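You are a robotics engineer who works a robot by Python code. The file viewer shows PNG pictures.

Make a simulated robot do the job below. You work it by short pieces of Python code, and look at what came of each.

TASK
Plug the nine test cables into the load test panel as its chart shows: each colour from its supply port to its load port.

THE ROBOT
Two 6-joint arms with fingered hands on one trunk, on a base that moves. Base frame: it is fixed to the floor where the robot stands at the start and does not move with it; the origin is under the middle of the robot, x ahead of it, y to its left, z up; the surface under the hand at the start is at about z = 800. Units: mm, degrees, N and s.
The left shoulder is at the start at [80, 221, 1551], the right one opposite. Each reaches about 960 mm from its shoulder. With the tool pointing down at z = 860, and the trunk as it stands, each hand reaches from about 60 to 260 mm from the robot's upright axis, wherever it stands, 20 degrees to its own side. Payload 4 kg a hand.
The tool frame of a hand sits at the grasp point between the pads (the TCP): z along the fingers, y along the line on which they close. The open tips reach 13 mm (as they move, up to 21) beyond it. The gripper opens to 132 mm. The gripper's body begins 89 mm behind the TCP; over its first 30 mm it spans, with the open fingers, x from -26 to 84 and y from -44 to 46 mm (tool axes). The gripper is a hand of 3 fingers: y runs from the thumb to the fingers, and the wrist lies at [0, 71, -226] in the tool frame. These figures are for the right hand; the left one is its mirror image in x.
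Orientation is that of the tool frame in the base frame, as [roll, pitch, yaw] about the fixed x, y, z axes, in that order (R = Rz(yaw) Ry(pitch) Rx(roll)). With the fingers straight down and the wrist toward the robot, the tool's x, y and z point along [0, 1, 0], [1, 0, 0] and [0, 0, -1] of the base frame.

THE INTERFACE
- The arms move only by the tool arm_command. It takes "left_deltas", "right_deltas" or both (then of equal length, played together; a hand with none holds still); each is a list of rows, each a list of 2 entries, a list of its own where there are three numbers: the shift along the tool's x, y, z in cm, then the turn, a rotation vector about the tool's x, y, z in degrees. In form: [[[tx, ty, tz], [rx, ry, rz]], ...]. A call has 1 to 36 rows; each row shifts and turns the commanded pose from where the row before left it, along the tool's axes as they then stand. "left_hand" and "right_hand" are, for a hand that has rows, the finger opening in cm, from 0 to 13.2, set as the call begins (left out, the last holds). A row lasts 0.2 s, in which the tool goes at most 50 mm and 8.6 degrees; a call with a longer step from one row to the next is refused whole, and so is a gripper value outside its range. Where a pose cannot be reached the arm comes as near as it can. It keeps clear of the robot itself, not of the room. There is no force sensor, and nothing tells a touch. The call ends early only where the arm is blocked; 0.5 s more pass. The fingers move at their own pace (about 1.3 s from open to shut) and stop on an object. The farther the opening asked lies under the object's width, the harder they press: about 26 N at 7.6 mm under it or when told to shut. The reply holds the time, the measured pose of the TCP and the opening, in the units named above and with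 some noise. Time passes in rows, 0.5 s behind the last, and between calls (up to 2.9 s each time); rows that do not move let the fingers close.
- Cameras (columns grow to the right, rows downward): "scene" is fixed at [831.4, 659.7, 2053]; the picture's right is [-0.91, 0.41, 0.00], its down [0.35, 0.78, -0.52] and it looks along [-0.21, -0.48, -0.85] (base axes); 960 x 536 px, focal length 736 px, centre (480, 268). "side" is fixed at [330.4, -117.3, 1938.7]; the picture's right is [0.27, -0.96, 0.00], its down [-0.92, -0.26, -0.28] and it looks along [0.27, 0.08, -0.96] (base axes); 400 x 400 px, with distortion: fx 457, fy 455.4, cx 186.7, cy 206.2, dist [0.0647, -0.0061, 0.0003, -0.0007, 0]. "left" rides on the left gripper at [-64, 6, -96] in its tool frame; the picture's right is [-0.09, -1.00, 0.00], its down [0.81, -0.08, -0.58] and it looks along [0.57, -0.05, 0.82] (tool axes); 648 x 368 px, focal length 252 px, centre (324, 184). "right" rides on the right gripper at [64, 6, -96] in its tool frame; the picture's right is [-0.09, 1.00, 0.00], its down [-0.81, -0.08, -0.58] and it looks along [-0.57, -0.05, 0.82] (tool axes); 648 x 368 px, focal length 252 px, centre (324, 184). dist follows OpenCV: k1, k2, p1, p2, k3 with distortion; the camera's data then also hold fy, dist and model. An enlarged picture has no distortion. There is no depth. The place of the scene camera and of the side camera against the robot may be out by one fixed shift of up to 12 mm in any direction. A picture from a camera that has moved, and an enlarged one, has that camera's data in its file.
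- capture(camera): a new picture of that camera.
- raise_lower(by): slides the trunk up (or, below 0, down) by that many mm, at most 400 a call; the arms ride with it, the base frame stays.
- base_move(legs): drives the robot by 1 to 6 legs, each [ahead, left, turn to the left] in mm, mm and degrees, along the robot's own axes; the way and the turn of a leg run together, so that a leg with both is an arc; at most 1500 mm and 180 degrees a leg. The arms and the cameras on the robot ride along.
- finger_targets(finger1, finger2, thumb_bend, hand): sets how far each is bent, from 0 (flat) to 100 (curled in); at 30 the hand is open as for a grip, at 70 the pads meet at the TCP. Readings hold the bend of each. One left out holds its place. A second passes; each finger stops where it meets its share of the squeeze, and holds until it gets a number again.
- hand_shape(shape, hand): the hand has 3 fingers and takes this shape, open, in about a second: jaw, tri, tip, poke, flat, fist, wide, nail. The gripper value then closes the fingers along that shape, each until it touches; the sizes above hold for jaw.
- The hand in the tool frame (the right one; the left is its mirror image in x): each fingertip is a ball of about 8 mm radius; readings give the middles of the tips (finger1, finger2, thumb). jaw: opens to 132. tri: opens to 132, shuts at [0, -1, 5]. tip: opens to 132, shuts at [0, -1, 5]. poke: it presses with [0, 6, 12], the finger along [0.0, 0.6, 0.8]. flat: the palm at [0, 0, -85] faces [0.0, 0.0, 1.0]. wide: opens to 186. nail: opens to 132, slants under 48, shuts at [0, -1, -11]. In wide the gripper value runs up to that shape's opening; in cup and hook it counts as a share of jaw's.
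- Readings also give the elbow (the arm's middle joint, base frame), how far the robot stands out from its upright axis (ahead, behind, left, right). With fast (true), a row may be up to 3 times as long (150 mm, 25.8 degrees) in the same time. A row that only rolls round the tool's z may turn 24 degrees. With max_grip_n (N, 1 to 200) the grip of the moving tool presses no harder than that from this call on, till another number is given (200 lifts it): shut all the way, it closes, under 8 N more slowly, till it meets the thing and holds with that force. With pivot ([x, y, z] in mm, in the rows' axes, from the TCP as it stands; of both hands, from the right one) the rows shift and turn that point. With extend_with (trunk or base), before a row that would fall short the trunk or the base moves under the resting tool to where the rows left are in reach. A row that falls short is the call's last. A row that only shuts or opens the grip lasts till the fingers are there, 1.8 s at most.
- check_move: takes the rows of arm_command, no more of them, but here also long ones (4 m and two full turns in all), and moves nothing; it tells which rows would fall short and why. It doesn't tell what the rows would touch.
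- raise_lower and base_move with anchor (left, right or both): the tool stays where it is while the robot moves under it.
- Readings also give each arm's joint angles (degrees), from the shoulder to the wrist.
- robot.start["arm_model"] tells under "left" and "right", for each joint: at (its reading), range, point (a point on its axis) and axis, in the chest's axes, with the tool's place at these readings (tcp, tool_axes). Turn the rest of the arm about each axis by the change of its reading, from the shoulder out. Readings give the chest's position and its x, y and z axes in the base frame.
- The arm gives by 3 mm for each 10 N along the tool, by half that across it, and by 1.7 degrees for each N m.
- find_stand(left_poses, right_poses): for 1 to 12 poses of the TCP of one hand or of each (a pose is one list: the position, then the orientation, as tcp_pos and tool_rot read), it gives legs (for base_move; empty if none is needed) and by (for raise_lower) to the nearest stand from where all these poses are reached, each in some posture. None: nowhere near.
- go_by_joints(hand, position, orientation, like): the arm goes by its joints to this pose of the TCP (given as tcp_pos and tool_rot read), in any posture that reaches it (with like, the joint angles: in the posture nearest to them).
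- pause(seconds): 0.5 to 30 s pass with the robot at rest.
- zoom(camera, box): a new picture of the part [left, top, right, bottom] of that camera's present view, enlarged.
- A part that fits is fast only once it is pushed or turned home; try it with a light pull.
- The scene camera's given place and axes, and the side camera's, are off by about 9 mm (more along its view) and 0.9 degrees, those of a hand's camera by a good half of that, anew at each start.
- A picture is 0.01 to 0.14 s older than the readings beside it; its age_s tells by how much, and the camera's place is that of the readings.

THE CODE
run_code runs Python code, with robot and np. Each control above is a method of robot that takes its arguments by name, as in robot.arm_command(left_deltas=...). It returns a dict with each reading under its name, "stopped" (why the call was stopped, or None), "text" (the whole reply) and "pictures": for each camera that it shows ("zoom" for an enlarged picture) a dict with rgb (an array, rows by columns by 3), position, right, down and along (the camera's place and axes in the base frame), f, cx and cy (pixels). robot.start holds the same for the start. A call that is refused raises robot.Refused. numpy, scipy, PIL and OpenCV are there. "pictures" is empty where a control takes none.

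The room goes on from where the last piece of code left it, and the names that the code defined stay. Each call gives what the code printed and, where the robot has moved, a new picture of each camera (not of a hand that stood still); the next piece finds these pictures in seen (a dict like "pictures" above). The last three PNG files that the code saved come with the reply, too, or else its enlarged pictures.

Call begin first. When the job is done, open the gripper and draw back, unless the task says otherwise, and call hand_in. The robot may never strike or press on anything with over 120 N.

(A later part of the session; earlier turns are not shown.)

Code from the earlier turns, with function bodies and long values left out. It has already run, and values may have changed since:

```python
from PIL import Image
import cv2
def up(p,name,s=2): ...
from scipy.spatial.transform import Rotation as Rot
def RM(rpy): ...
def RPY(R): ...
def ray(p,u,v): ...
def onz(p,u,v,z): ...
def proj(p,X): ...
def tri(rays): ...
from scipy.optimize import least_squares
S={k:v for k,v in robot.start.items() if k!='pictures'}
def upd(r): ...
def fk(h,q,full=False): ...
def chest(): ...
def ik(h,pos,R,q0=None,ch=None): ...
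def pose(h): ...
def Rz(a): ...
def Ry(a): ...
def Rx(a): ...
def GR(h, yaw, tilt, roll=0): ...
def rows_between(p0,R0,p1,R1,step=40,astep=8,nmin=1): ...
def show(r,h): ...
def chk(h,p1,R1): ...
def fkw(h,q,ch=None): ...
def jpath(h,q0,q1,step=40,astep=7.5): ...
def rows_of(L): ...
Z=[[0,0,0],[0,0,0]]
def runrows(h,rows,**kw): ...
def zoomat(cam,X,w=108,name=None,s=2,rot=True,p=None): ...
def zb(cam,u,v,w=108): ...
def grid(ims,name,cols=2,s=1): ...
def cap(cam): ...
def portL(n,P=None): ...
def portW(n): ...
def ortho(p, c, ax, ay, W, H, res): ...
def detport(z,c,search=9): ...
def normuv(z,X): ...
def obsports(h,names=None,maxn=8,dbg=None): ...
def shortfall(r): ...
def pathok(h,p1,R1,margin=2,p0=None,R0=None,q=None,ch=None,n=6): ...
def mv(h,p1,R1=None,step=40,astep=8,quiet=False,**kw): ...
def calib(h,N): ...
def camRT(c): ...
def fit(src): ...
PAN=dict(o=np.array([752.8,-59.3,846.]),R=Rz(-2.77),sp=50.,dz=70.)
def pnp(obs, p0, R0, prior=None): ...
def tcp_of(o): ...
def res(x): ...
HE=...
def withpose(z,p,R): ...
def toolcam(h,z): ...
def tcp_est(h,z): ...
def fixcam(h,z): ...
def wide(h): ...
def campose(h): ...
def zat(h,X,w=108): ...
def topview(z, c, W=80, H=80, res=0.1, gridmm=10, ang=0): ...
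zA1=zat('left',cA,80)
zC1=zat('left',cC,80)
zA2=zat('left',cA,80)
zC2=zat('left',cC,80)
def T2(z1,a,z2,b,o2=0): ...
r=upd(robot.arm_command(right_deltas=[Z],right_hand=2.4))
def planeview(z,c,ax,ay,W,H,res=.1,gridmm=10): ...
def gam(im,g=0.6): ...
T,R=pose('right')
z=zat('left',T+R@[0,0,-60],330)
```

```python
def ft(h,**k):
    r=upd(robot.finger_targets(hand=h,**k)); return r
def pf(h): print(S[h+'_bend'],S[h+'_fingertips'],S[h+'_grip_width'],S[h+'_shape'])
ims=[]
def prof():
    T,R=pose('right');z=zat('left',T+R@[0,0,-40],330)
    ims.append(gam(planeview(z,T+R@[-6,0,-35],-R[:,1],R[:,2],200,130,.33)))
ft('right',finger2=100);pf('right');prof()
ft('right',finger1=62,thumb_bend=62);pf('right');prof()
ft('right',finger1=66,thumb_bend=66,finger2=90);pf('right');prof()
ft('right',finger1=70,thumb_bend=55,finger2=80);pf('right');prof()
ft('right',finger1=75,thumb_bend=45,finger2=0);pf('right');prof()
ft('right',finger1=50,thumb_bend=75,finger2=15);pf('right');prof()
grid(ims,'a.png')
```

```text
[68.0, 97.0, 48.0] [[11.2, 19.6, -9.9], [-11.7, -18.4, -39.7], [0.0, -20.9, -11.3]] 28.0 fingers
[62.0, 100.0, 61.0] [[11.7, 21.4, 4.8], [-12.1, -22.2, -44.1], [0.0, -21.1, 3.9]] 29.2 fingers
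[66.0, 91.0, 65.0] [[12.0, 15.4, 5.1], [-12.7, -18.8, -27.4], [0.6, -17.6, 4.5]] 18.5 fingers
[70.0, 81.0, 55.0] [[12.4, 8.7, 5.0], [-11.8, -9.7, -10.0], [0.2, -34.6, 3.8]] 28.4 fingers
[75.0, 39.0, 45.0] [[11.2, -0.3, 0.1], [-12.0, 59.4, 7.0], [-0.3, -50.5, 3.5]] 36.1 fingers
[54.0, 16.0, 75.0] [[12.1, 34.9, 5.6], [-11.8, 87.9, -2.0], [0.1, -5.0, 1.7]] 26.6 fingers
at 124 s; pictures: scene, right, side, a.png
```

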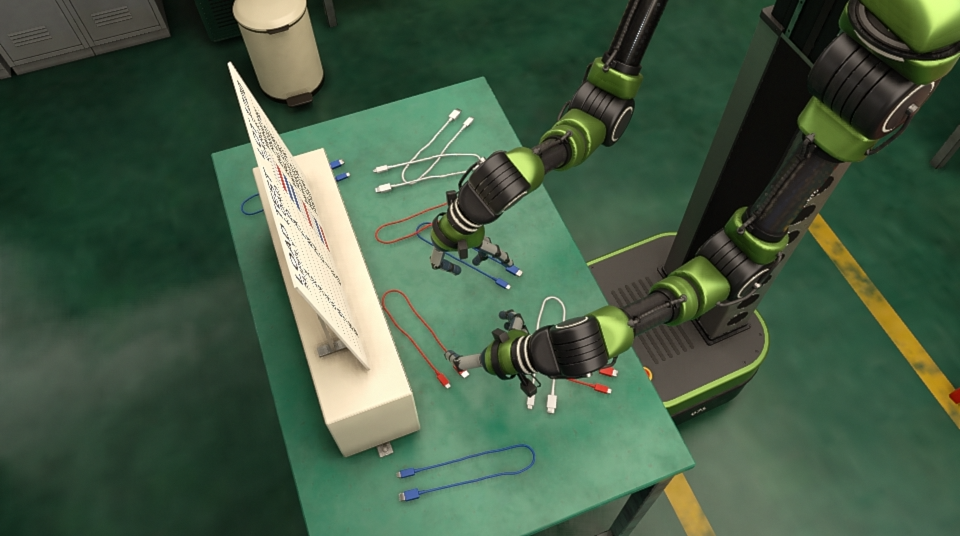

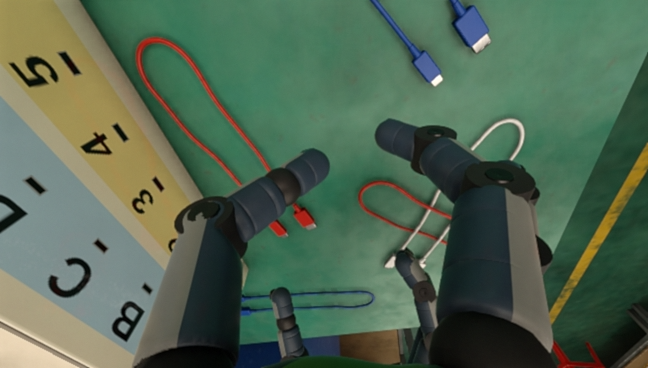

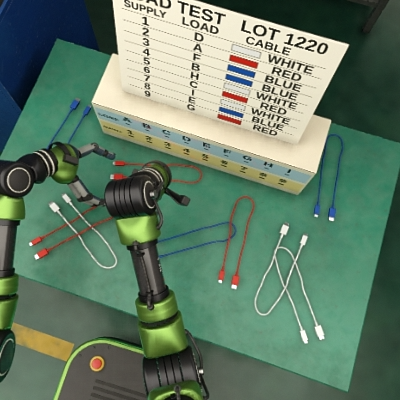

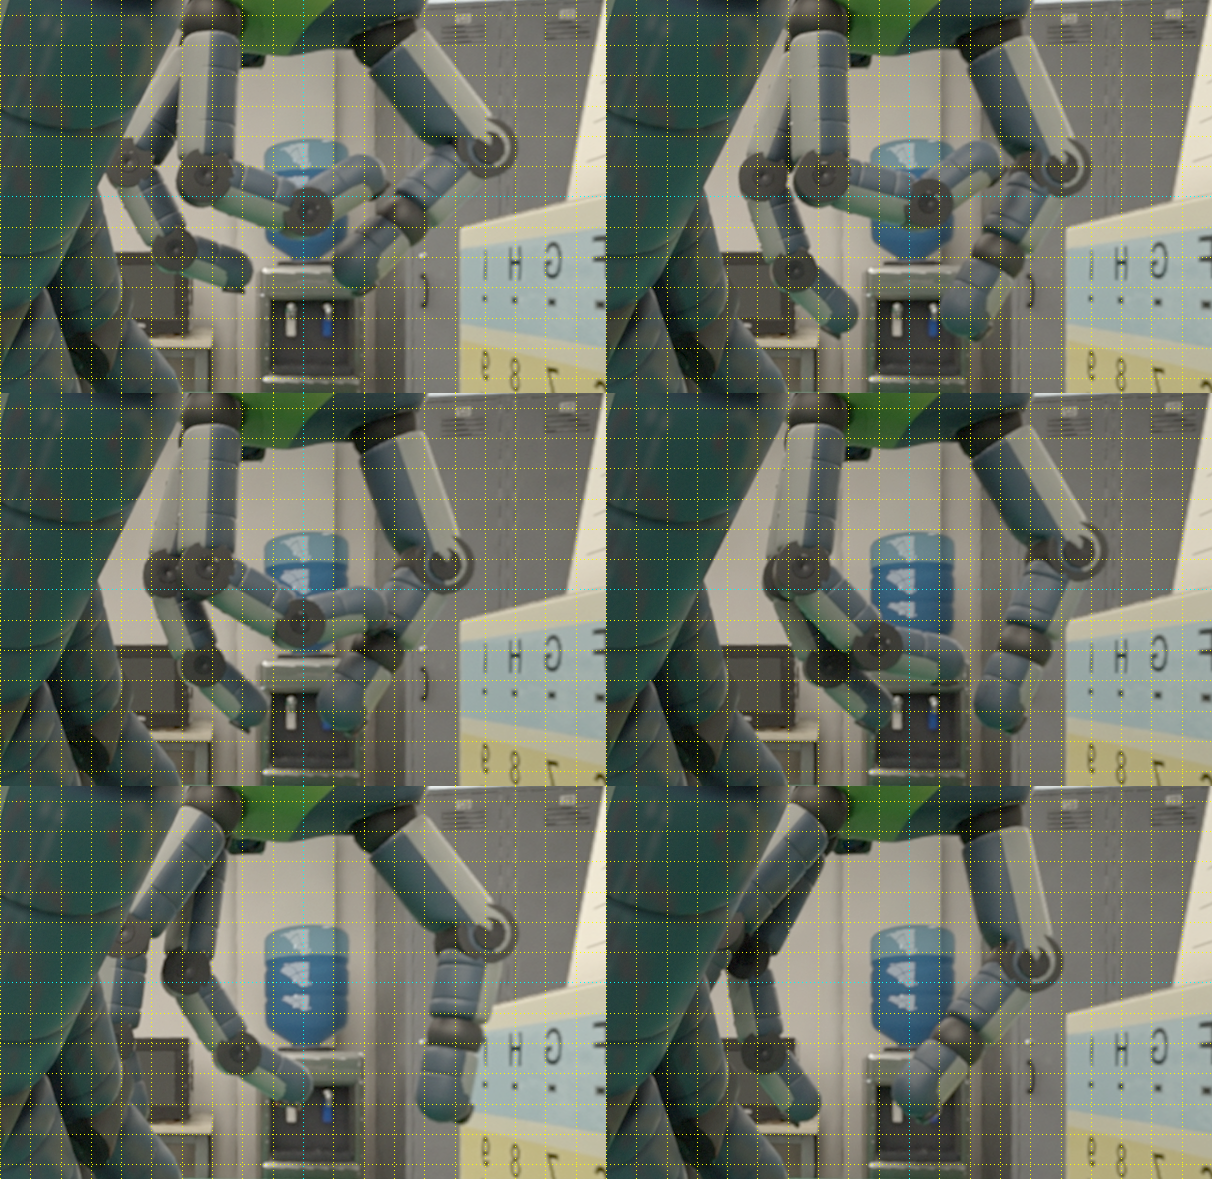

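```python
src=r'''
from scipy import ndimage as ndi
# plug frame: origin at middle of the body's front face, x forward, y left, z up
DIM={'A':dict(L=24.,W=16.,H=8.,r=1.,tl=9.,tw=12.,th=4.5,ch=2.),'C':dict(L=24.,W=12.,H=6.5,r=1.,tl=6.5,tw=8.3,th=2.5,ch=2.)}
def colscore(rgb,col):
    a=rgb.astype(np.float32)+4;R,G,B=a[...,0],a[...,1],a[...,2]
    if col=='red': return (R-G)/(R+G)-0.3
    if col=='blue': return np.minimum((B-G)/(B+G)-0.19,(B-R)/(B+R)-0.24)
    mx=a.max(-1)
    return np.minimum(np.minimum((R-G)/(R+G)+0.035,0.2-(R-B)/(R+B))*3,(mx-62)/150)
def body_samples(D,cam_l,n_per_mm=1.5):
    r=D['r'];hs=np.array([D['L']/2-r,D['W']/2-r,D['H']/2-r]);c=np.array([-D['L']/2,0,0]);P=[];N=[]
    v=cam_l-c
    for ax in range(3):
        i,j=[k for k in range(3) if k!=ax]
        for si in(-1,1):
            for sj in(-1,1):
                vi=si*v[i]>hs[i]+r; vj=sj*v[j]>hs[j]+r
                if vi==vj: continue
                for t in np.linspace(-hs[ax]+.3,hs[ax]-.3,int(hs[ax]*2*n_per_mm)):
                    p=c.copy();p[ax]+=t;p[i]+=si*hs[i];p[j]+=sj*hs[j]
                    e=np.zeros(3);e[ax]=1;n=np.cross(e,p-cam_l);n/=np.linalg.norm(n)
                    if n[i]*si+n[j]*sj<0:n=-n
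                    P.append(p);N.append(n)
    return np.array(P),np.array(N)
def segdist(o,d,a,b):
    ts=np.linspace(0,1,12)[:,None,None];Q=a+(b-a)*ts-o
    return np.linalg.norm(np.cross(Q,d[None]),axis=-1).min(0)
def measure_edges(z,col,D,p,R,rng_mm,occl=()):
    cam_l=R.T@(z['position']-p);P,N=body_samples(D,cam_l)
    C=P+N*D['r'];d=C-cam_l;d/=np.linalg.norm(d,axis=1)[:,None]
    keep=segdist(cam_l,d,np.array([-D['L']-.5,0,0]),np.array([-D['L']-40,0,0]))>3.8
    for a,b,rad in occl: keep&=segdist(cam_l,d,R.T@(a-p),R.T@(b-p))>rad
    P,N,C=P[keep],N[keep],C[keep]
    if len(P)==0: return P,N,np.zeros((0,3))
    ts=np.arange(-rng_mm-.6,rng_mm+.6,.03)
    X=(C[:,None]+N[:,None]*ts[None,:,None])@R.T+p
    uv=(proj(z,X)-.5).astype(np.float32)
    prof=cv2.remap(z['rgb'].astype(np.float32),uv[...,0],uv[...,1],cv2.INTER_LINEAR)
    prof=ndi.gaussian_filter1d(prof,1.5,axis=1)
    sc=colscore(prof,col)>0; H,W=z['rgb'].shape[:2];oi=[];oX=[]
    for k in range(len(P)):
        tr=[t for t in np.nonzero(sc[k,:-1]&~sc[k,1:])[0] if 16<=t<len(ts)-17 and sc[k,t-15:t].mean()>.9 and sc[k,t+1:t+16].mean()<.2]
        if not tr: continue
        t=min(tr,key=lambda t:abs(ts[t]))
        if not(2<uv[k,t,0]<W-3 and 2<uv[k,t,1]<H-3):continue
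        a=prof[k,t-9:t-6].mean(0);b=prof[k,t+7:t+10].mean(0)
        if np.linalg.norm(a-b)<12: continue
        w=np.clip((prof[k,t-7:t+8]-b)@(a-b)/((a-b)@(a-b)),0,1)
        tt=ts[t-7]+(w.sum()-.5)*.03
        oi.append(k);oX.append((C[k]+N[k]*tt)@R.T+p)
    return P[oi],N[oi],np.array(oX).reshape(-1,3)
def edge_res(z,P,X,rad,p,R):
    # distance of the measured ray from the inner box edge line, minus radius
    return None
def fitplug(zs,col,kind,p,R,mode='free',rngs=(4,2,1,.6,.4),occl=(),prior=(5,10),D=None):
    D=D or DIM[kind];p=np.array(p,float);p0=p.copy();R0=R.copy()
    for rg in rngs:
        M=[]
        for z in zs:
            P,N,X=measure_edges(z,col,D,p,R,rg,occl)
            if len(P): M.append((z['position'],P,N,X))
        if sum(len(m[1]) for m in M)<8: return p,R,dict(n=0,rms=9,M=[],inl=0)
        def un(x):
            if mode=='table': return p+[x[0],x[1],0],Rz(x[2])@R
            return p+x[:3],R@Rot.from_rotvec(x[3:],degrees=True).as_matrix()
        pc,Rc=p,R
        def edges(pp,RR):
            out=[]
            for o,P,N,X in M:
                d=X-o;d/=np.linalg.norm(d,axis=1)[:,None]
                v=(P@Rc.T+pc)-o; e=np.cross(N@Rc.T,v)   # edge-ish direction
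                m=np.cross(d,e);m/=np.linalg.norm(m,axis=1)[:,None]
                m*=np.sign((m*(N@Rc.T)).sum(1))[:,None]
                out.append(((P@RR.T+pp-o)*m).sum(1)+D['r'])
            return np.concatenate(out)
        def res(x):
            pp,RR=un(x)
            return np.r_[edges(pp,RR),(pp-p0)/prior[0]*.08,Rot.from_matrix(R0.T@RR).as_rotvec(degrees=True)/prior[1]*.08]
        s=least_squares(res,np.zeros(3 if mode=='table' else 6),loss='cauchy',f_scale=max(.06,rg/6))
        pn,Rn=un(s.x);e=edges(pn,Rn);p,R=pn,Rn
    inl=np.abs(e)<.15
    try: sd=np.sqrt(np.diag(np.linalg.inv(s.jac.T@s.jac)))*.08
    except Exception: sd=None
    return p,R,dict(n=len(e),inl=int(inl.sum()),rms=round(float(np.sqrt(np.mean(e[inl]**2))),3) if inl.any() else 9,M=M,sd=sd,e=e)
def drawplug(z,kind,p,R,info=None,s=2,g=.75,im=None):
    D=DIM[kind]
    if im is None: im=cv2.resize(gam(z['rgb'],g),None,fx=s,fy=s,interpolation=cv2.INTER_CUBIC)
    def pt(X): 
        u=proj(z,np.array(X)@R.T+p)*s-.5; return tuple(int(round(t*16)) for t in u)
    P,N=body_samples(D,R.T@(z['position']-p),1)
    for X in P+N*D['r']: cv2.circle(im,pt(X),16,(255,255,0),-1,cv2.LINE_AA,4)
    a,w,t=D['tl']-D['ch'],D['tw']/2,D['th']/2;we=w-.75;te=max(t-1.2,.6)
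    for sz in(1,):
        L=[(0,w,t),(a,w,t),(D['tl'],we,te),(D['tl'],-we,te),(a,-w,t),(0,-w,t)]
        for A,B in list(zip(L,L[1:]))+[(L[1],L[4])]: cv2.line(im,pt(A),pt(B),(0,255,255),1,cv2.LINE_AA,4)
    if info:
        for o,P,N,X in info['M']:
            if np.allclose(o,z['position']):
                for x in X: cv2.circle(im,pt(R.T@(x-p)),16,(255,0,255),-1,cv2.LINE_AA,4)
    return im
'''
open('plugfit.py','w').write(src);exec(src)
ims=[]
for kind,zs,p0 in(('A',[zA1,zA2],[656.4,157.8,805]),('C',[zC1,zC2],[693.2,166.6,804.3])):
    p,R,inf=fitplug(zs,'red',kind,p0,Rz(103));print(p,RPY(R),inf['n'],inf['inl'],inf['rms'])
    for z in zs:
        p1,R1,inf=fitplug([z],'red',kind,p,R,rngs=(1,.5,.4));print('  ',p1,RPY(R1),inf['n'],inf['inl'],inf['rms'],inf['sd'])
        ims.append(drawplug(z,kind,p1,R1,inf,s=1))
grid(ims,'a.png')
```

```text
[656.22 157.18 806.17] [  9.6    0.09 103.37] 150 114 0.038
   [658.67 159.82 801.58] [  3.54  -1.9  104.75] 112 106 0.034 [0.16 0.15 0.28 0.49 0.37 0.25]
   [656.51 154.78 802.91] [  0.4   -1.54 103.18] 96 96 0.035 [0.05 0.25 0.22 0.35 0.35 0.1 ]
[691.98 165.46 806.71] [  4.4   -3.29 106.36] 131 95 0.045
   [695.78 168.28 801.72] [ -0.2    0.09 103.43] 93 93 0.019 [0.24 0.18 0.31 0.51 0.44 0.37]
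   [698.39 152.98 796.6 ] [ -0.27  -0.22 103.46] 81 75 0.029 [0.26 0.53 0.48 0.72 1.06 0.27]
at 124 s; pictures: a.png
```

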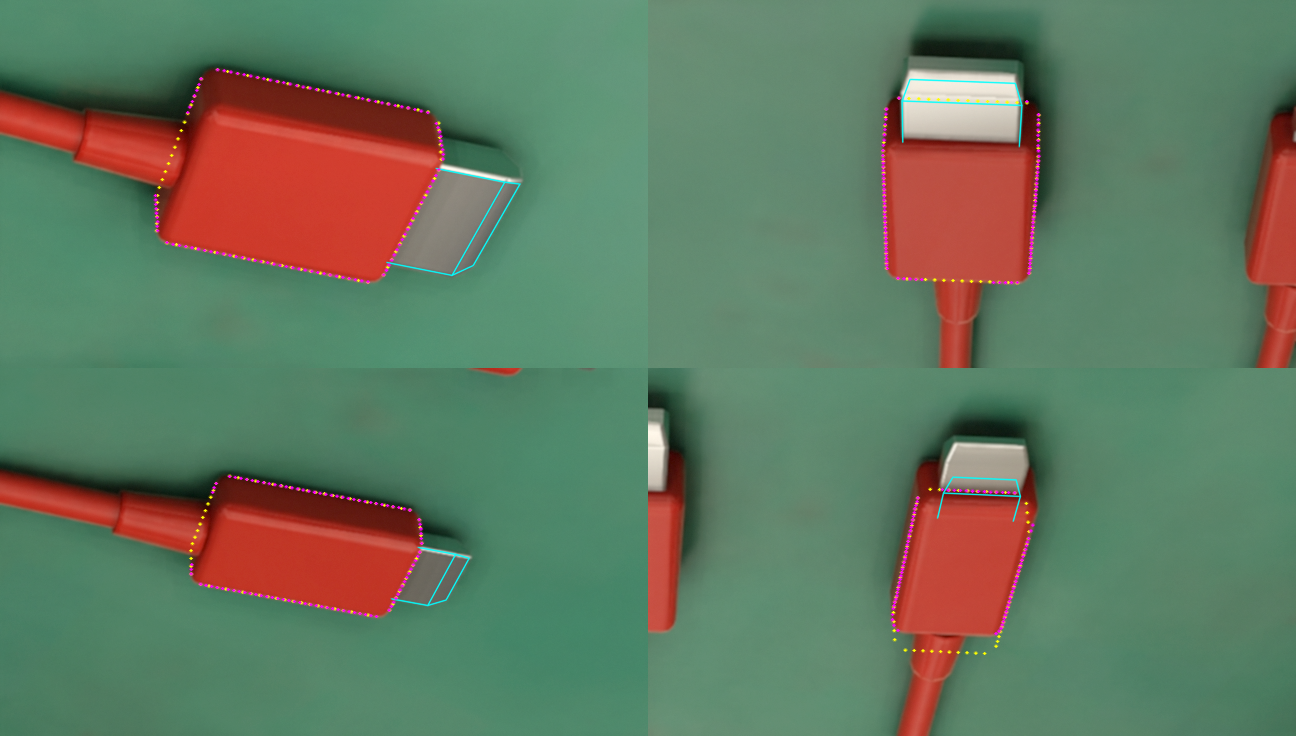

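```python
src=src.replace("    for a,b,rad in occl:","    for yy in np.linspace(-1,1,5)*(D['tw']/2-D['th']/2): keep&=segdist(cam_l,d,np.array([D['th']/2+.8,yy,0]),np.array([D['tl']-1,yy,0]))>(D['th']/2+.5 if cam_l[0]>0 else 0)\n    for a,b,rad in occl:")
open('plugfit.py','w').write(src);exec(src)
def fitdims(items,kind,zt=801.0):
    D=dict(DIM[kind]);st=[]
    for z,col,p,R in items:
        p,R,inf=fitplug([z],col,kind,p,R,mode='table',rngs=(3,1.5,1));st.append([z,col,p,R])
    for it in range(3):
        Ms=[]
        for z,col,p,R in st:
            P,N,X=measure_edges(z,col,D,p,R,.8);o=z['position']
            d=X-o;d/=np.linalg.norm(d,axis=1)[:,None];e=np.cross(N@R.T,P@R.T+p-o);m=np.cross(d,e);m/=np.linalg.norm(m,axis=1)[:,None];m*=np.sign((m*(N@R.T)).sum(1))[:,None]
            hs=np.array([D['L']/2,D['W']/2,D['H']/2])-D['r'];Ms.append(((P-[-D['L']/2,0,0])/hs,m,o))
        def un(x,i):
            y=x[4+6*i:10+6*i];return st[i][2]+y[:3],st[i][3]@Rot.from_rotvec(y[3:],degrees=True).as_matrix()
        def res(x):
            out=[];hs=x[:3]/2-x[3]
            for i,(U,m,o) in enumerate(Ms):
                p,R=un(x,i);out+=list((((U*hs+[-x[0]/2,0,0])@R.T+p-o)*m).sum(1)+x[3])
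                out+=[(p[2]-zt-x[2]/2)*.2,R[2,0]*57*.5,R[2,1]*57*.5]
            return np.array(out)
        s=least_squares(res,np.r_[D['L'],D['W'],D['H'],D['r'],np.zeros(6*len(st))],loss='soft_l1',f_scale=.08)
        for i in range(len(st)): st[i][2],st[i][3]=un(s.x,i)
        D.update(L=s.x[0],W=s.x[1],H=s.x[2],r=s.x[3]);print(s.x[:4],np.sqrt(np.mean(s.fun**2)))
    for q in st: print(q[2],RPY(q[3]))
    return D,st
DA,stA=fitdims([(z,'red',[656.4,157.8,805],Rz(103)) for z in(zA1,zA2)],'A')
DC,stC=fitdims([(z,'red',[693.2,166.6,804.3],Rz(103)) for z in(zC1,zC2)],'C')
z=zat('left',portW('3')+[0,0,-25],200)
Image.fromarray(gam(planeview(z,portW('3')+[0,0,-25],-PAN['R'][:,1],-PAN['R'][:,2],80,70,.1,5))).save('a.png')
```

```text
[23.75 15.76  7.87  1.39] 0.04575616475137791
[23.77 15.76  7.86  1.36] 0.027755726801417177
[23.77 15.76  7.84  1.35] 0.02806652665713889
[656.8  157.99 804.94] [ -0.03  -0.03 103.51]
[655.84 157.87 804.91] [  0.06  -0.05 103.21]
[23.02 10.96  5.3  -0.72] 0.1368165856019902
[22.96 11.05  5.6  -0.29] 0.17241808277381374
[22.92 11.02  5.49 -0.42] 0.18608792038488775
[693.33 165.98 805.06] [ -0.03   0.05 103.44]
[693.58 165.1  803.37] [ -0.01  -0.08 103.43]
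at 124 s; pictures: a.png
```

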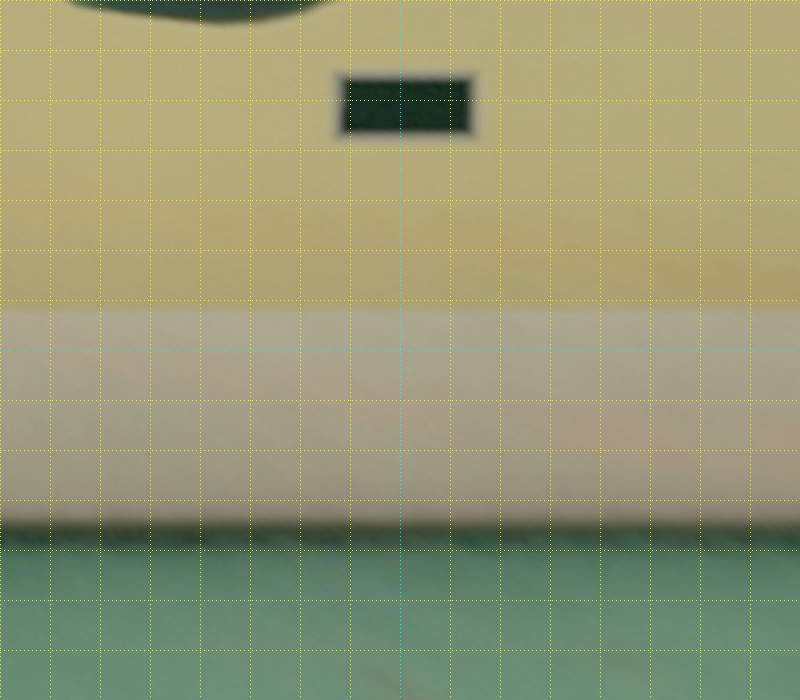

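```python
DIM['A'].update(L=23.77,W=15.76,H=7.84,r=1.35);DIM['C'].update(L=23.77,W=11.76,H=6.34,r=1.1)
DC,stC=fitdims([(zC1,'red',[693.4,166.6,804.2],Rz(103.4)),(zC2,'red',[692.8,166.6,804.2],Rz(103.4))],'C')
grid([drawplug(z,'C',p,R,fitplug([z],'red','C',p,R,'table',(.5,))[2],s=1) for z,c,p,R in stC],'a.png',1,2)
def pinchR(h,Rp,tilt,phi):
    return Rp@GR(h,0,tilt)@Rz(phi if h=='right' else -phi)
def chestat(bx,by,hd,dz): return (np.array([bx,by,1551+dz])+Rz(hd)@[4,0,0],Rz(hd))
for dz in(-100,-200,-300):
  for b in[(0,0,0),(80,0,0),(0,100,-15)]:
    out=[]
    for n in '9753IGEC':
        q,e=ik('right',portW(n)-[25,0,0],pinchR('right',PAN['R'],33,24),[-10,20,0,80,-50,-80,-50],chestat(*b,dz))
        out.append('%s:%d/%d%s'%(n,q[3],q[5],'!' if e>1 else ''))
    print(dz,b,*out)
```

```text
[23.04 10.95  5.31 -0.72] 0.13731499283446538
[22.96 11.03  5.51 -0.4 ] 0.1644941096037762
[22.89 11.04  5.54 -0.31] 0.21802627908657973
[692.97 165.72 805.53] [ -0.03   0.05 103.44]
[693.53 165.22 803.47] [ -0.06  -0.06 103.41]
-100 (0, 0, 0) 9:52/-75 7:44/-79 5:12/-72 3:12/-71! I:67/-85 G:61/-90 E:48/-91 C:12/-81!
-100 (80, 0, 0) 9:75/-81 7:70/-87 5:58/-91 3:34/-88 I:87/-91 G:82/-97 E:72/-101 C:55/-101
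-100 (0, 100, -15) 9:12/-55! 7:12/-60! 5:12/-63! 3:12/-65! I:45/-73 G:43/-78 E:30/-79 C:12/-74!
-200 (0, 0, 0) 9:72/-89 7:67/-94 5:54/-95 3:25/-90 I:81/-98 G:76/-102 E:65/-104 C:46/-102
-200 (80, 0, 0) 9:91/-94 7:87/-100 5:77/-104 3:61/-105 I:100/-103 G:95/-109 E:86/-113 C:71/-114
-200 (0, 100, -15) 9:52/-77 7:50/-83 5:40/-85 3:12/-77! I:63/-87 G:62/-92 E:54/-95 C:37/-93
-300 (0, 0, 0) 9:84/-101 7:79/-105 5:69/-108 3:51/-106 I:90/-109 G:85/-113 E:75/-114 C:58/-114
-300 (80, 0, 0) 9:102/-107 7:98/-112 5:89/-114! 3:75/-114! I:108/-114 G:105/-114! E:97/-114! C:84/-114!
-300 (0, 100, -15) 9:67/-90 7:66/-95 5:58/-98 3:43/-98 I:73/-98 G:72/-103 E:65/-106 C:52/-106
at 124 s; pictures: a.png
```

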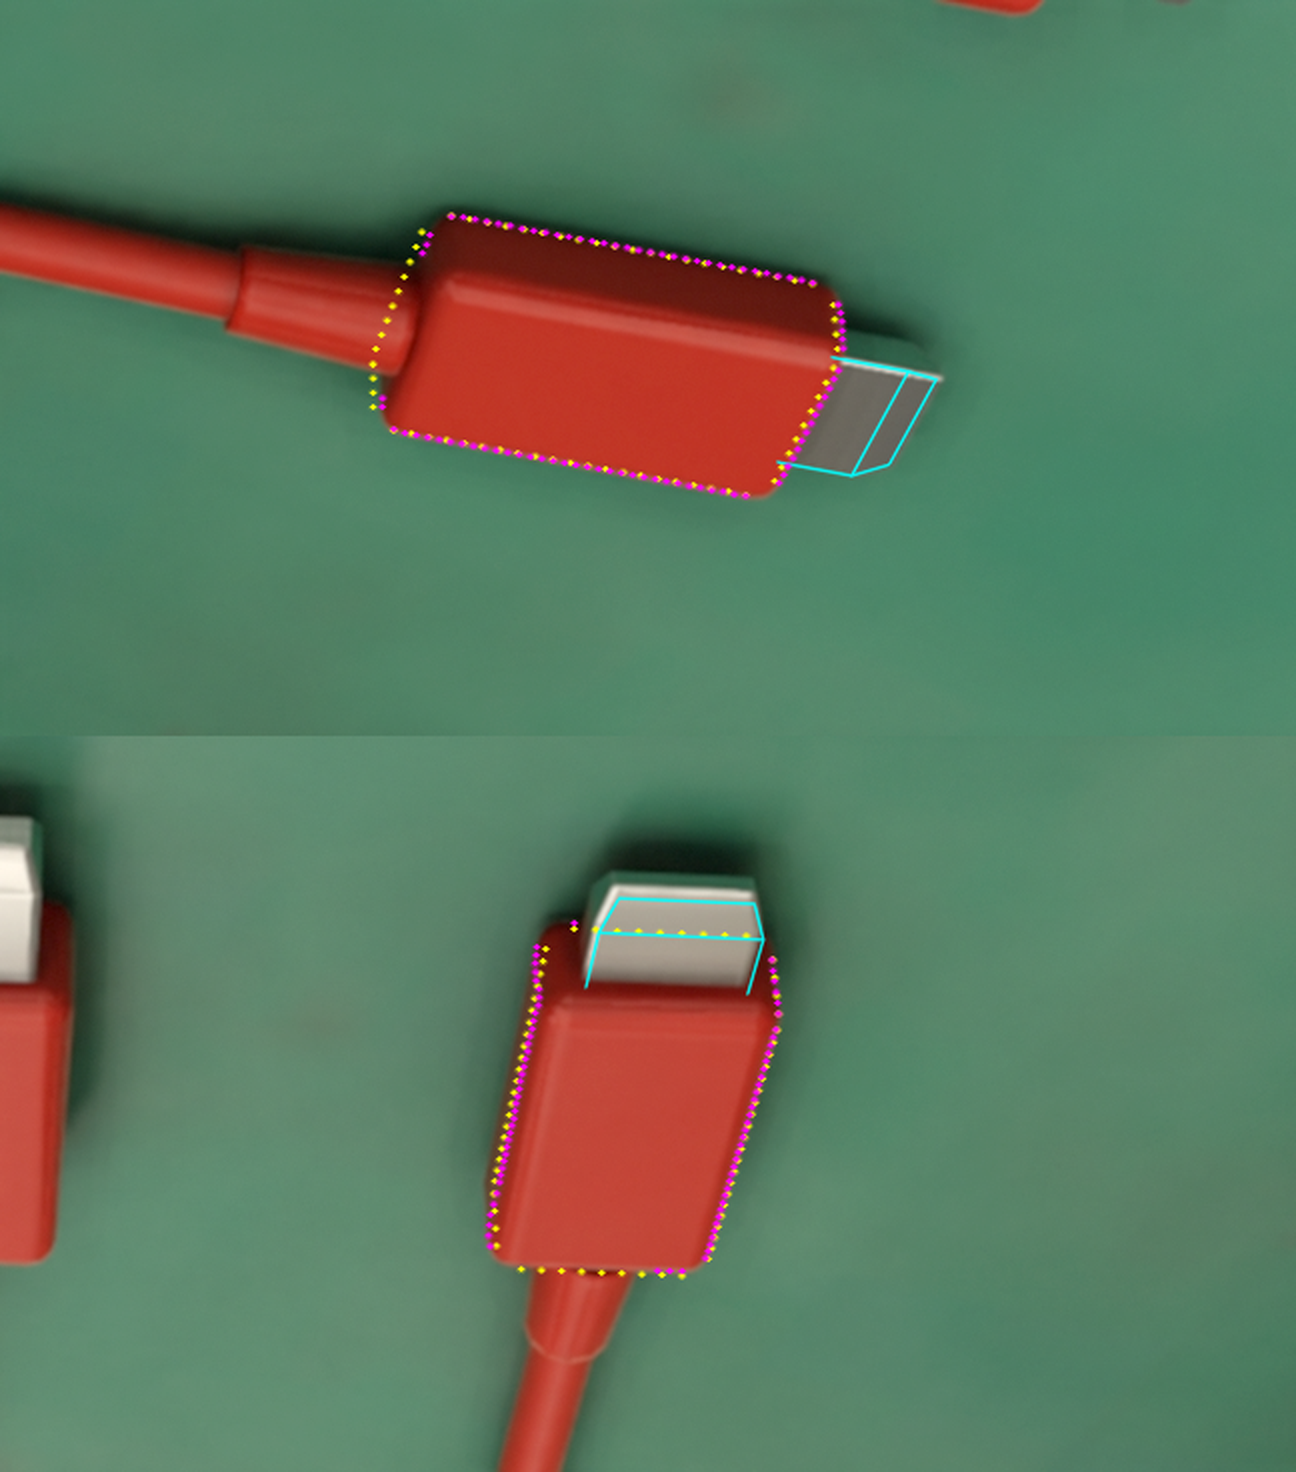

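```python
DIM['C'].update(L=23.7,W=11.8,H=6.38,r=1.1)
mv('left',[600,230,960],GR('left',-60,35));mv('left',[560,380,980],GR('left',-10,35))
ft('right',finger1=60,thumb_bend=60,finger2=100);ft('right',finger2=100);pf('right')
mv('right',[600,-100,950],GR('right',30,25))
mv('right',[660,-160,880],pinchR('right',PAN['R'],33,23))
def dw(h,d,rot=None,n=1,**kw):
    # relative world shift
    T,R=pose(h);rv=np.zeros(3) if rot is None else R.T@np.array(rot,float)
    rows=rows_between(T,R,T+np.array(d,float),R@Rot.from_rotvec(rv,degrees=True).as_matrix(),nmin=n)
    r=upd(robot.arm_command(**{h+'_deltas':rows},**kw))
    if r['stopped'] or shortfall(r): print('!!',r['stopped'],shortfall(r))
    return r
def seeport(h,n,w=108):
    z=zat(h,portW(n),w);b,im=detport(z,portW(n));return (None if b is None else b[0]),z
z0=None
for d in [(0,0,0),(0,0,0),(0,.3,0),(0,.3,0),(0,.3,0),(0,0,.3),(0,0,.3),(0,-.5,-.5),(0,0,0)]:
    dw('right',d);X,z=seeport('right','9')
    if X is None: print('none');continue
    if z0 is None: z0=z;X0=X
    zz=withpose(z,z0['position'],np.array([z0['right'],z0['down'],z0['along']]).T)
    print(d,X0-detport(zz,X0)[0][0],pose('right')[0])
pf('right')
```

```text
t 124.8 left [600.2 230.4 961.1] [-179.9  -34.9  -60.1] w 98.8 stop None
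 t 127.7 left [561.4 379.6 979.4] [179.6 -34.9  -9.7] w 98.8 stop None
[60.0, 89.0, 60.0] [[12.4, 25.4, 5.4], [-12.0, -21.6, -22.1], [-1.5, -26.0, 3.6]] 36.8 fingers
 t 132.7 right [ 599.4 -102.4  950.8] [-179.9   24.9 -149.9] w 36.8 stop None
 t 134.5 right [ 660.1 -158.5  880.7] [165.5  30.3 150. ] w 36.8 stop None
(0, 0, 0) [-0. -0.  0.] [ 659.7 -158.5  880.9]
(0, 0, 0) [ 0.01  0.26 -0.07] [ 659.9 -158.4  880.7]
(0, 0.3, 0) [0.01 0.27 0.06] [ 659.8 -158.4  880.8]
(0, 0.3, 0) [ 0.    0.03 -0.73] [ 661.2 -158.9  881.1]
(0, 0.3, 0) [ 0.    0.02 -0.95] [ 661.2 -158.9  881. ]
(0, 0, 0.3) [ 0.    0.03 -1.01] [ 661.1 -158.9  881. ]
(0, 0, 0.3) [ 0.    0.01 -0.96] [ 661.1 -158.9  881. ]
(0, -0.5, -0.5) [ 0.    0.05 -0.91] [ 661.2 -158.9  881. ]
(0, 0, 0) [ 0.    0.07 -0.93] [ 661.2 -158.9  881.1]
[60.0, 100.0, 60.0] [[12.4, 25.4, 5.4], [-11.7, -22.0, -43.9], [-1.5, -26.0, 3.6]] 36.8 fingers
at 137 s; pictures: scene, right, left, side, 370_zoom.png, 372_zoom.png, 374_zoom.png
```

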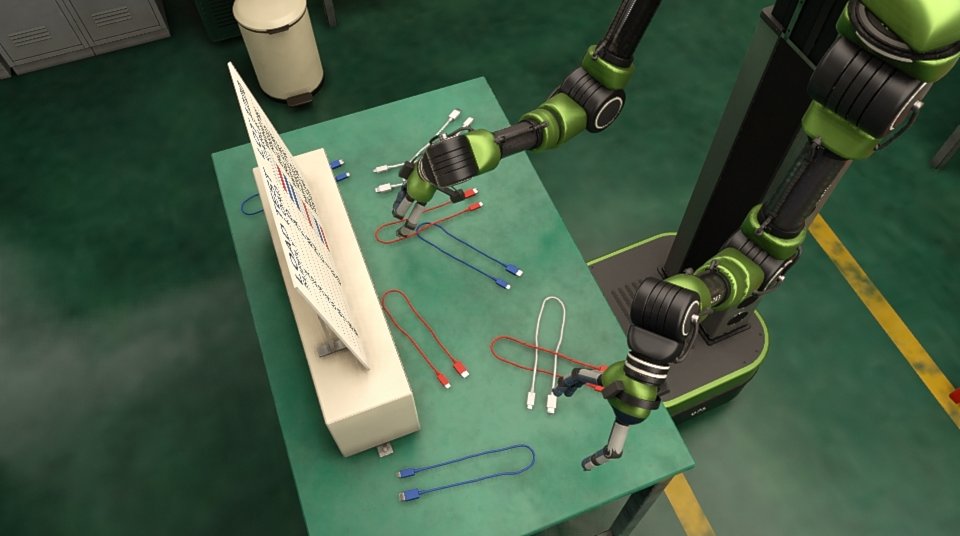

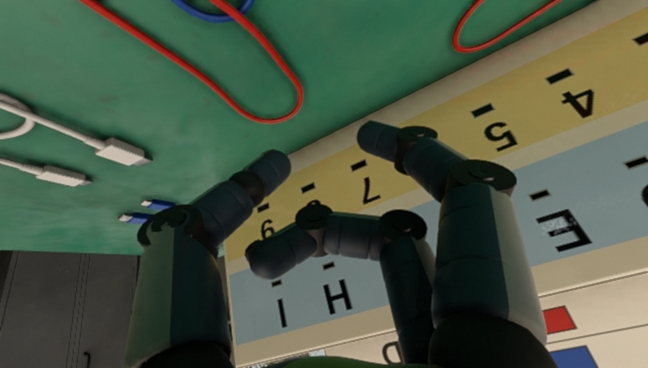

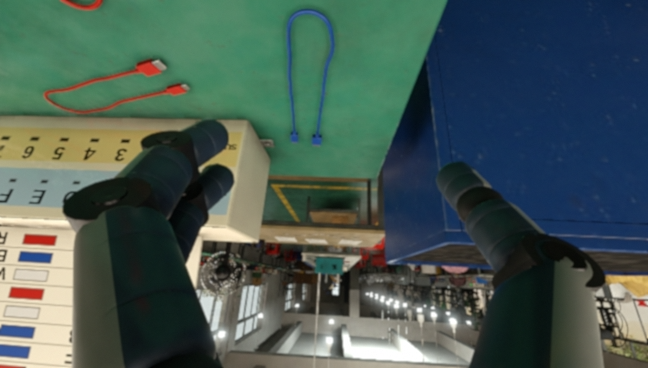

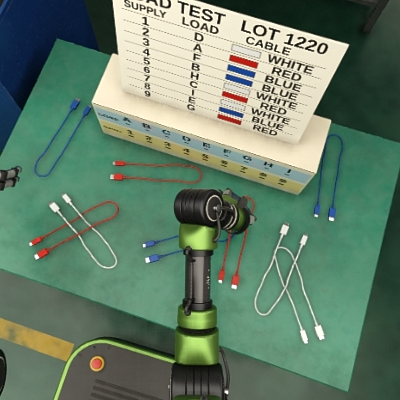

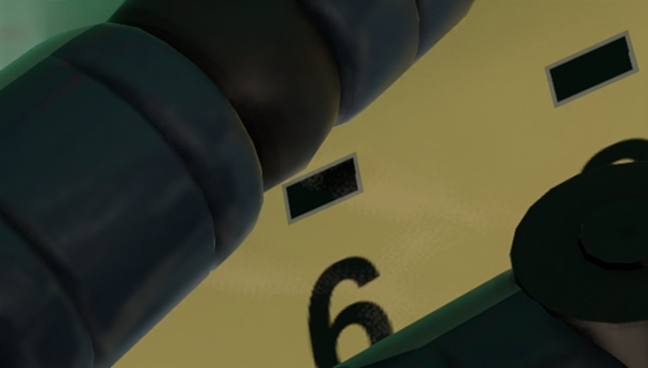

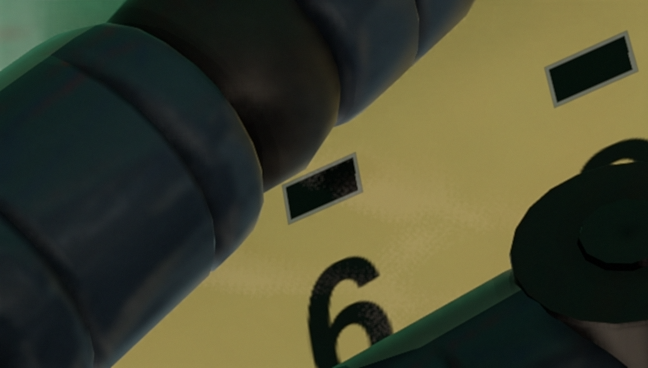

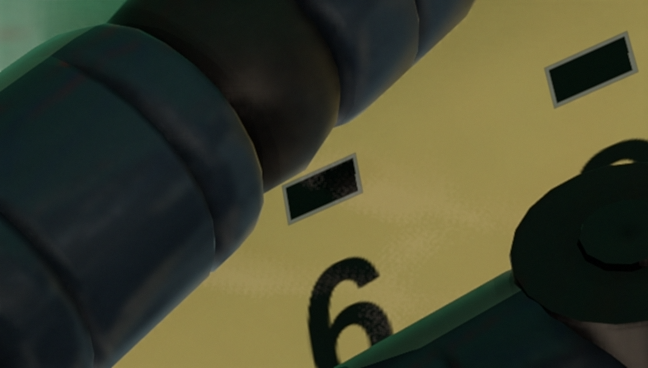

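```python
def truepose(h,names,prior=(1.,.25)):
    obs={};z=None
    for n in names:
        X,z=seeport(h,n)
        if X is not None: obs[n]=(normuv(z,X),)
    p,R,s=pnp(obs,*camRT(z),prior=prior)
    RT=R@HE[h][1].T
    return p-RT@HE[h][0],RT,len(obs)
def path(h,pts,**kw):
    # pts: list of (world shift, n rows) relative moves
    T,R=pose(h);rows=[]
    for d,n in pts: rows+=[[list(map(float,R.T@np.array(d,float)/n/10)),[0,0,0]]]*n
    r=upd(robot.arm_command(**{h+'_deltas':rows},**kw))
    if r['stopped'] or shortfall(r): print('!!',r['stopped'],shortfall(r))
    return r
NM='457HE'
T0,R0,n=truepose('right',NM);print(T0,n,pose('right')[0])
cum=np.zeros(3)
def rep(tag):
    T,R,n=truepose('right',NM);print(tag,'cmd',cum,'true',T-T0,Rot.from_matrix(R@R0.T).as_rotvec(degrees=True),'read',pose('right')[0]-T0,S['right_joint angles'])
for d in [(0,1,0),(0,1,0),(0,1,0),(0,-1,0),(0,-1,0),(0,0,1),(0,0,1),(0,0,-1),(0,0,-1)]:
    dw('right',d);cum+=d;rep('step')
for d in [(0,0,0),(0,0,0),(0,.4,0),(0,.4,0),(0,0,.4),(0,0,.4)]:
    path('right',[((-10,0,0),2),(np.array(d)+[10,0,0],4)]);cum+=d;rep('appr')
Image.fromarray(np.zeros((8,8,3),np.uint8)).save('a.png')
```

```text
[ 660.6  -158.14  880.58] 5 [ 661.2 -158.9  881.1]
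step cmd [0. 1. 0.] true [0.1  0.69 0.23] [ 0.01 -0.01  0.02] read [-0.8   0.24 -0.28] [-15.4, 19.7, 0.0, 88.9, -40.1, -103.5, -49.2]
step cmd [0. 2. 0.] true [0.15 1.64 0.5 ] [ 0.   -0.02  0.02] read [-0.8   1.74  0.42] [-15.5, 19.8, 0.0, 88.9, -40.1, -103.6, -49.1]
step cmd [0. 3. 0.] true [ 0.16  2.53 -0.27] [ 0.   -0.01  0.01] read [ 0.2   2.84 -0.48] [-15.6, 19.8, 0.0, 88.7, -40.1, -103.6, -48.9]
step cmd [0. 2. 0.] true [0.47 1.76 0.08] [0.   0.02 0.  ] read [-0.    1.44 -0.18] [-15.5, 19.8, 0.0, 88.8, -40.1, -103.5, -49.1]
step cmd [0. 1. 0.] true [0.58 0.41 0.28] [-0.   -0.03  0.05] read [-0.8  -0.06 -0.48] [-15.4, 19.8, 0.0, 88.9, -40.1, -103.5, -49.2]
step cmd [0. 1. 1.] true [0.59 0.19 0.38] [ 0.01 -0.    0.02] read [-0.8  -0.26 -0.38] [-15.4, 19.8, 0.0, 88.9, -40.1, -103.5, -49.2]
step cmd [0. 1. 2.] true [0.02 0.3  1.77] [ 0.01 -0.02  0.02] read [ 0.5  -0.16  1.02] [-15.4, 19.7, 0.0, 89.2, -40.1, -103.7, -49.4]
step cmd [0. 1. 1.] true [ 0.4  -0.04  1.16] [-0.01 -0.03  0.02] read [0.1  0.24 1.62] [-15.3, 19.8, 0.0, 89.0, -40.1, -103.6, -49.4]
step cmd [0. 1. 0.] true [0.61 0.71 0.29] [-0.   -0.02  0.05] read [0.1  0.14 0.12] [-15.4, 19.8, 0.0, 88.8, -40.1, -103.5, -49.2]
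appr cmd [0. 1. 0.] true [ 0.24  0.34 -0.2 ] [0.01 0.03 0.01] read [-0.2  -0.26 -0.38] [-15.4, 19.7, 0.0, 88.9, -40.1, -103.5, -49.2]
appr cmd [0. 1. 0.] true [ 0.38 -0.26 -0.6 ] [-0.    0.02  0.  ] read [ 1.4   0.54 -2.18] [-15.3, 19.7, 0.0, 88.8, -40.1, -103.4, -49.2]
appr cmd [0.  1.4 0. ] true [ 0.63  0.46 -0.18] [-0.   -0.04  0.03] read [ 1.6   0.74 -0.58] [-15.4, 19.8, 0.0, 88.8, -40.1, -103.5, -49.2]
appr cmd [0.  1.8 0. ] true [ 0.9   0.45 -0.67] [-0.01  0.02 -0.02] read [ 1.9   0.64 -1.08] [-15.4, 19.8, 0.0, 88.6, -40.1, -103.4, -49.1]
appr cmd [0.  1.8 0.4] true [ 1.03  0.48 -0.29] [-0.01  0.04 -0.03] read [ 2.1   0.74 -0.78] [-15.4, 19.9, 0.0, 88.6, -40.1, -103.4, -49.1]
appr cmd [0.  1.8 0.8] true [0.96 0.05 0.36] [0.   0.02 0.02] read [ 2.    0.34 -0.08] [-15.3, 19.8, 0.0, 88.8, -40.1, -103.5, -49.2]
at 151 s; pictures: scene, side, a.png
```

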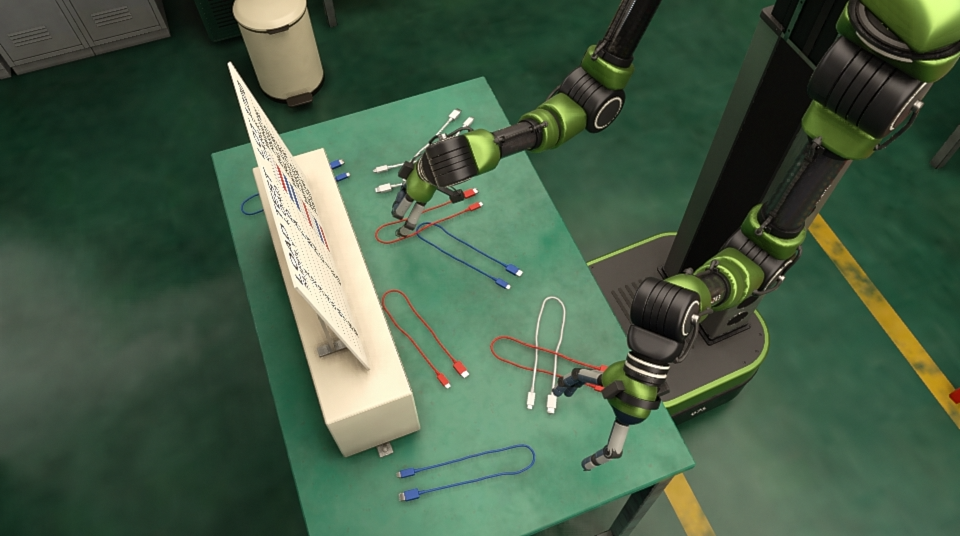

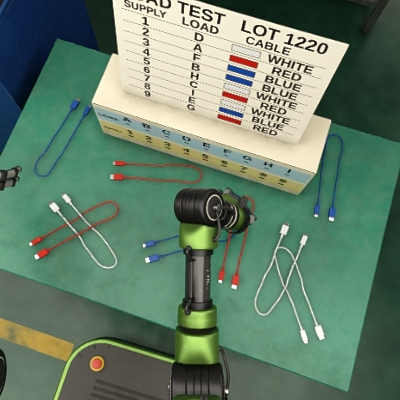

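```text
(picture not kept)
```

```python
ZT=801.0
PC={'right':np.array([6.,-.3,4.6]),'left':np.array([-6.,1.6,4.6])}
PHI={'A':23.,'C':26.5}
def grasp_pose(h,kind,p,Rp,s=-15,tilt=33,hz=8.3):
    R=pinchR(h,Rp,tilt,PHI[kind]);c=p+Rp@[s,0,0];c[2]=ZT+hz
    return c-R@PC[h],R
def blank(): Image.fromarray(np.zeros((8,8,3),np.uint8)).save('a.png')
w=wide('right');X=onz(w,122,153,805);print(X, onz(w,62,177,805))
mv('right',[640,-160,900],quiet=True)
T,R=grasp_pose('right','A',X+[12,0,0],Rz(0));mv('right',T+[-15,0,45],R)
z=zat('right',X,150)
Image.fromarray(topview(z,[X[0],X[1],809],80,80)).save('a.png')
```

```text
[ 644.27 -300.19  805.  ] [ 631.65 -352.36  805.  ]
 t 154.1 right [ 626.9 -301.6  861.7] [166.   29.9 153.4] w 36.8 stop None
at 154 s; pictures: scene, right, side, a.png
```

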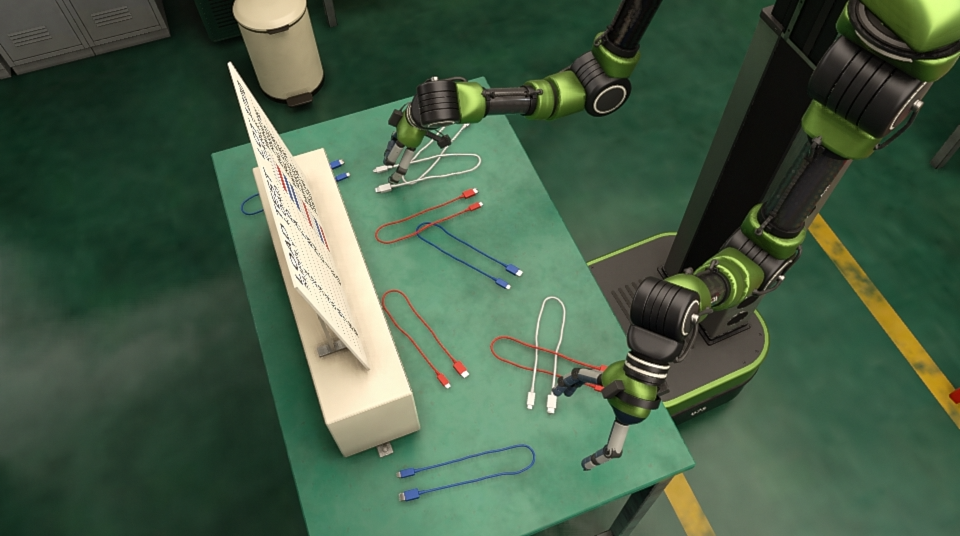

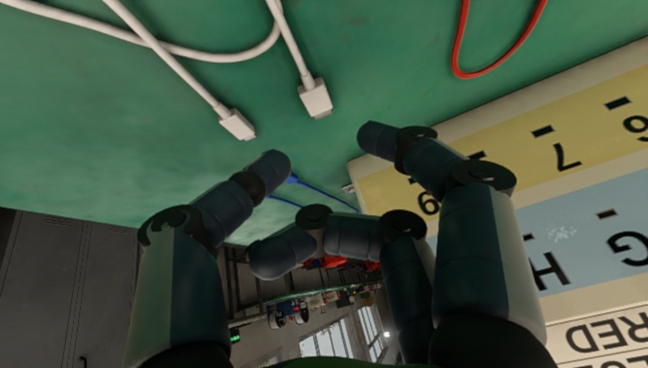

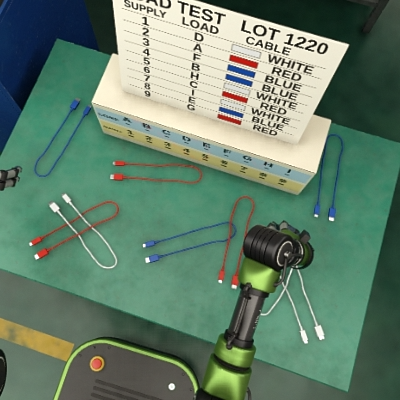

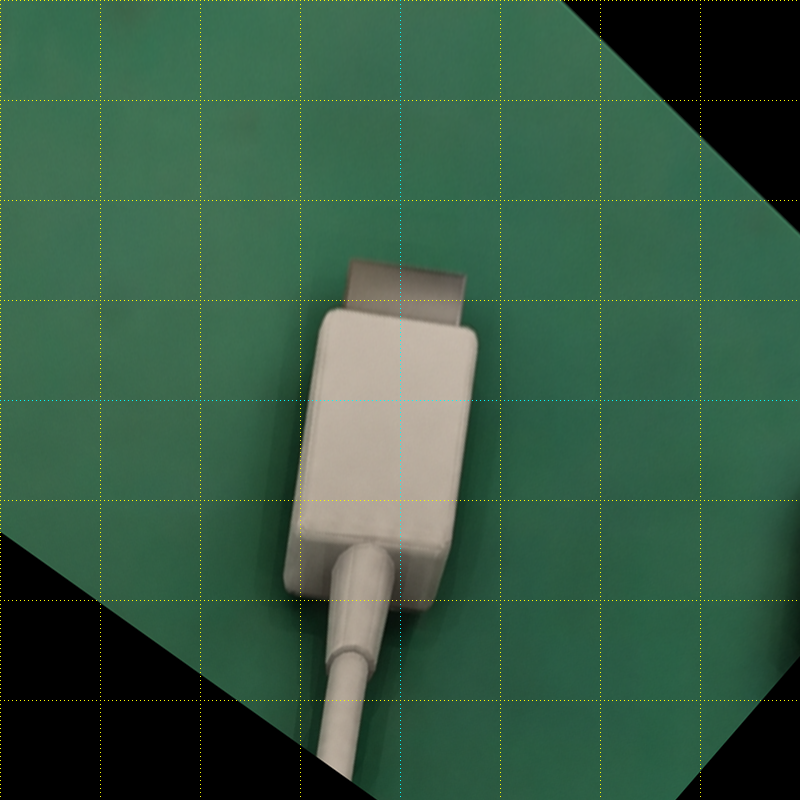

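```python
src2=r'''
def boxpts(D,grow=0):
    return np.array([[x,y,z] for x in(grow-.3,-D['L']-grow+.3) for y in(-D['W']/2-grow+.3,D['W']/2+grow-.3) for z in(-D['H']/2-grow+.3,D['H']/2+grow-.3)])
def coarse(z,col,kind,p,R,span=10,aspan=25):
    D=DIM[kind];k=3
    m=(colscore(cv2.GaussianBlur(z['rgb'],(0,0),1.2),col)>0).astype(np.float32);m=cv2.resize(m,None,fx=1/k,fy=1/k,interpolation=cv2.INTER_AREA)
    best=(-1e9,)
    for a in np.arange(-aspan,aspan+1,3):
        Ra=Rz(a)@R;pc=p+R@[-12,0,0];pa=pc+Ra@[12,0,0]
        def mask(pts):
            t=np.zeros(m.shape,np.uint8);cv2.fillConvexPoly(t,cv2.convexHull(np.round(proj(z,pts@Ra.T+pa)/k*16).astype(np.int32)),1,8,4);return t.astype(np.float32)
        a_in=mask(boxpts(D));a_out=mask(boxpts(D,2.5))-a_in
        rel=mask(np.array([[x,y,zz] for x in(-24,-36) for y in(-2.2,2.2) for zz in(-2,2)]))
        a_out[rel>0]=0
        if col=='white': a_out[mask(np.array([[x,y,zz] for x in(0,D['tl']) for y in(-D['tw']/2,D['tw']/2) for zz in(-D['th']/2,D['th']/2)]))>0]=0
        t=np.maximum(a_in,rel)-1.5*a_out
        pad=60;r=cv2.matchTemplate(np.pad(m,pad),t,cv2.TM_CCORR)/max(1,np.maximum(a_in,rel).sum())
        u0=proj(z,pc);lim=span*z['f']/np.linalg.norm(pc-z['position'])/k
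        yy,xx=np.mgrid[-pad:pad+1,-pad:pad+1];r[np.hypot(xx,yy)>lim]=-9
        j,i=np.unravel_index(r.argmax(),r.shape)
        if r[j,i]>best[0]:
            c=onz(z,u0[0]+(i-pad)*k,u0[1]+(j-pad)*k,pc[2]);best=(r[j,i],c+Ra@[12,0,0],Ra)
    return best
def finger_occl(h,T,R):
    t=[np.array(x,float) for x in S[h+'_fingertips']]
    f=min(t[:2],key=lambda x:abs(x[2]-5)+.01*abs(x[1]));th=t[2]
    return [(T+R@f,T+R@(f+[0,22,-24]),9.3),(T+R@th,T+R@(th+[0,-22,-26]),10.2)]
def findplug(h,col,kind,p,R,w=130,span=10,aspan=25,docoarse=True):
    p=np.array([p[0],p[1],ZT+DIM[kind]['H']/2+.08]);z=zat(h,p+R@[-12,0,0],w);sc=0
    if docoarse: sc,p,R=coarse(z,col,kind,p,R,span,aspan)
    p,R,inf=fitplug([z],col,kind,p,R,'table',rngs=(1.5,1,.6,.4),occl=finger_occl(h,*z['T']))
    print(' plug',p,'yaw %.1f'%RPY(R)[2],'score %.2f'%sc,inf['n'],inf['inl'],inf['rms'])
    return p,R,z,inf
'''
open('plugfit2.py','w').write(src2);exec(src2)
p,Rp,z,inf=findplug('right','white','A',X+[12,0,0],Rz(0))
Image.fromarray(drawplug(z,'A',p,Rp,inf)).save('a.png')
p2,R2,inf=fitplug([z],'white','A',p,Rp,rngs=(.6,.4));print(p2,RPY(R2),inf['sd'])
```

```text
plug [ 654.36 -300.6   805.  ] yaw -6.9 score 0.92 84 47 0.067
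[ 650.87 -300.07  806.86] [-0.38  4.98 -8.4 ] [0.25 0.05 0.25 0.47 0.41 0.1 ]
at 154 s; pictures: a.png
```

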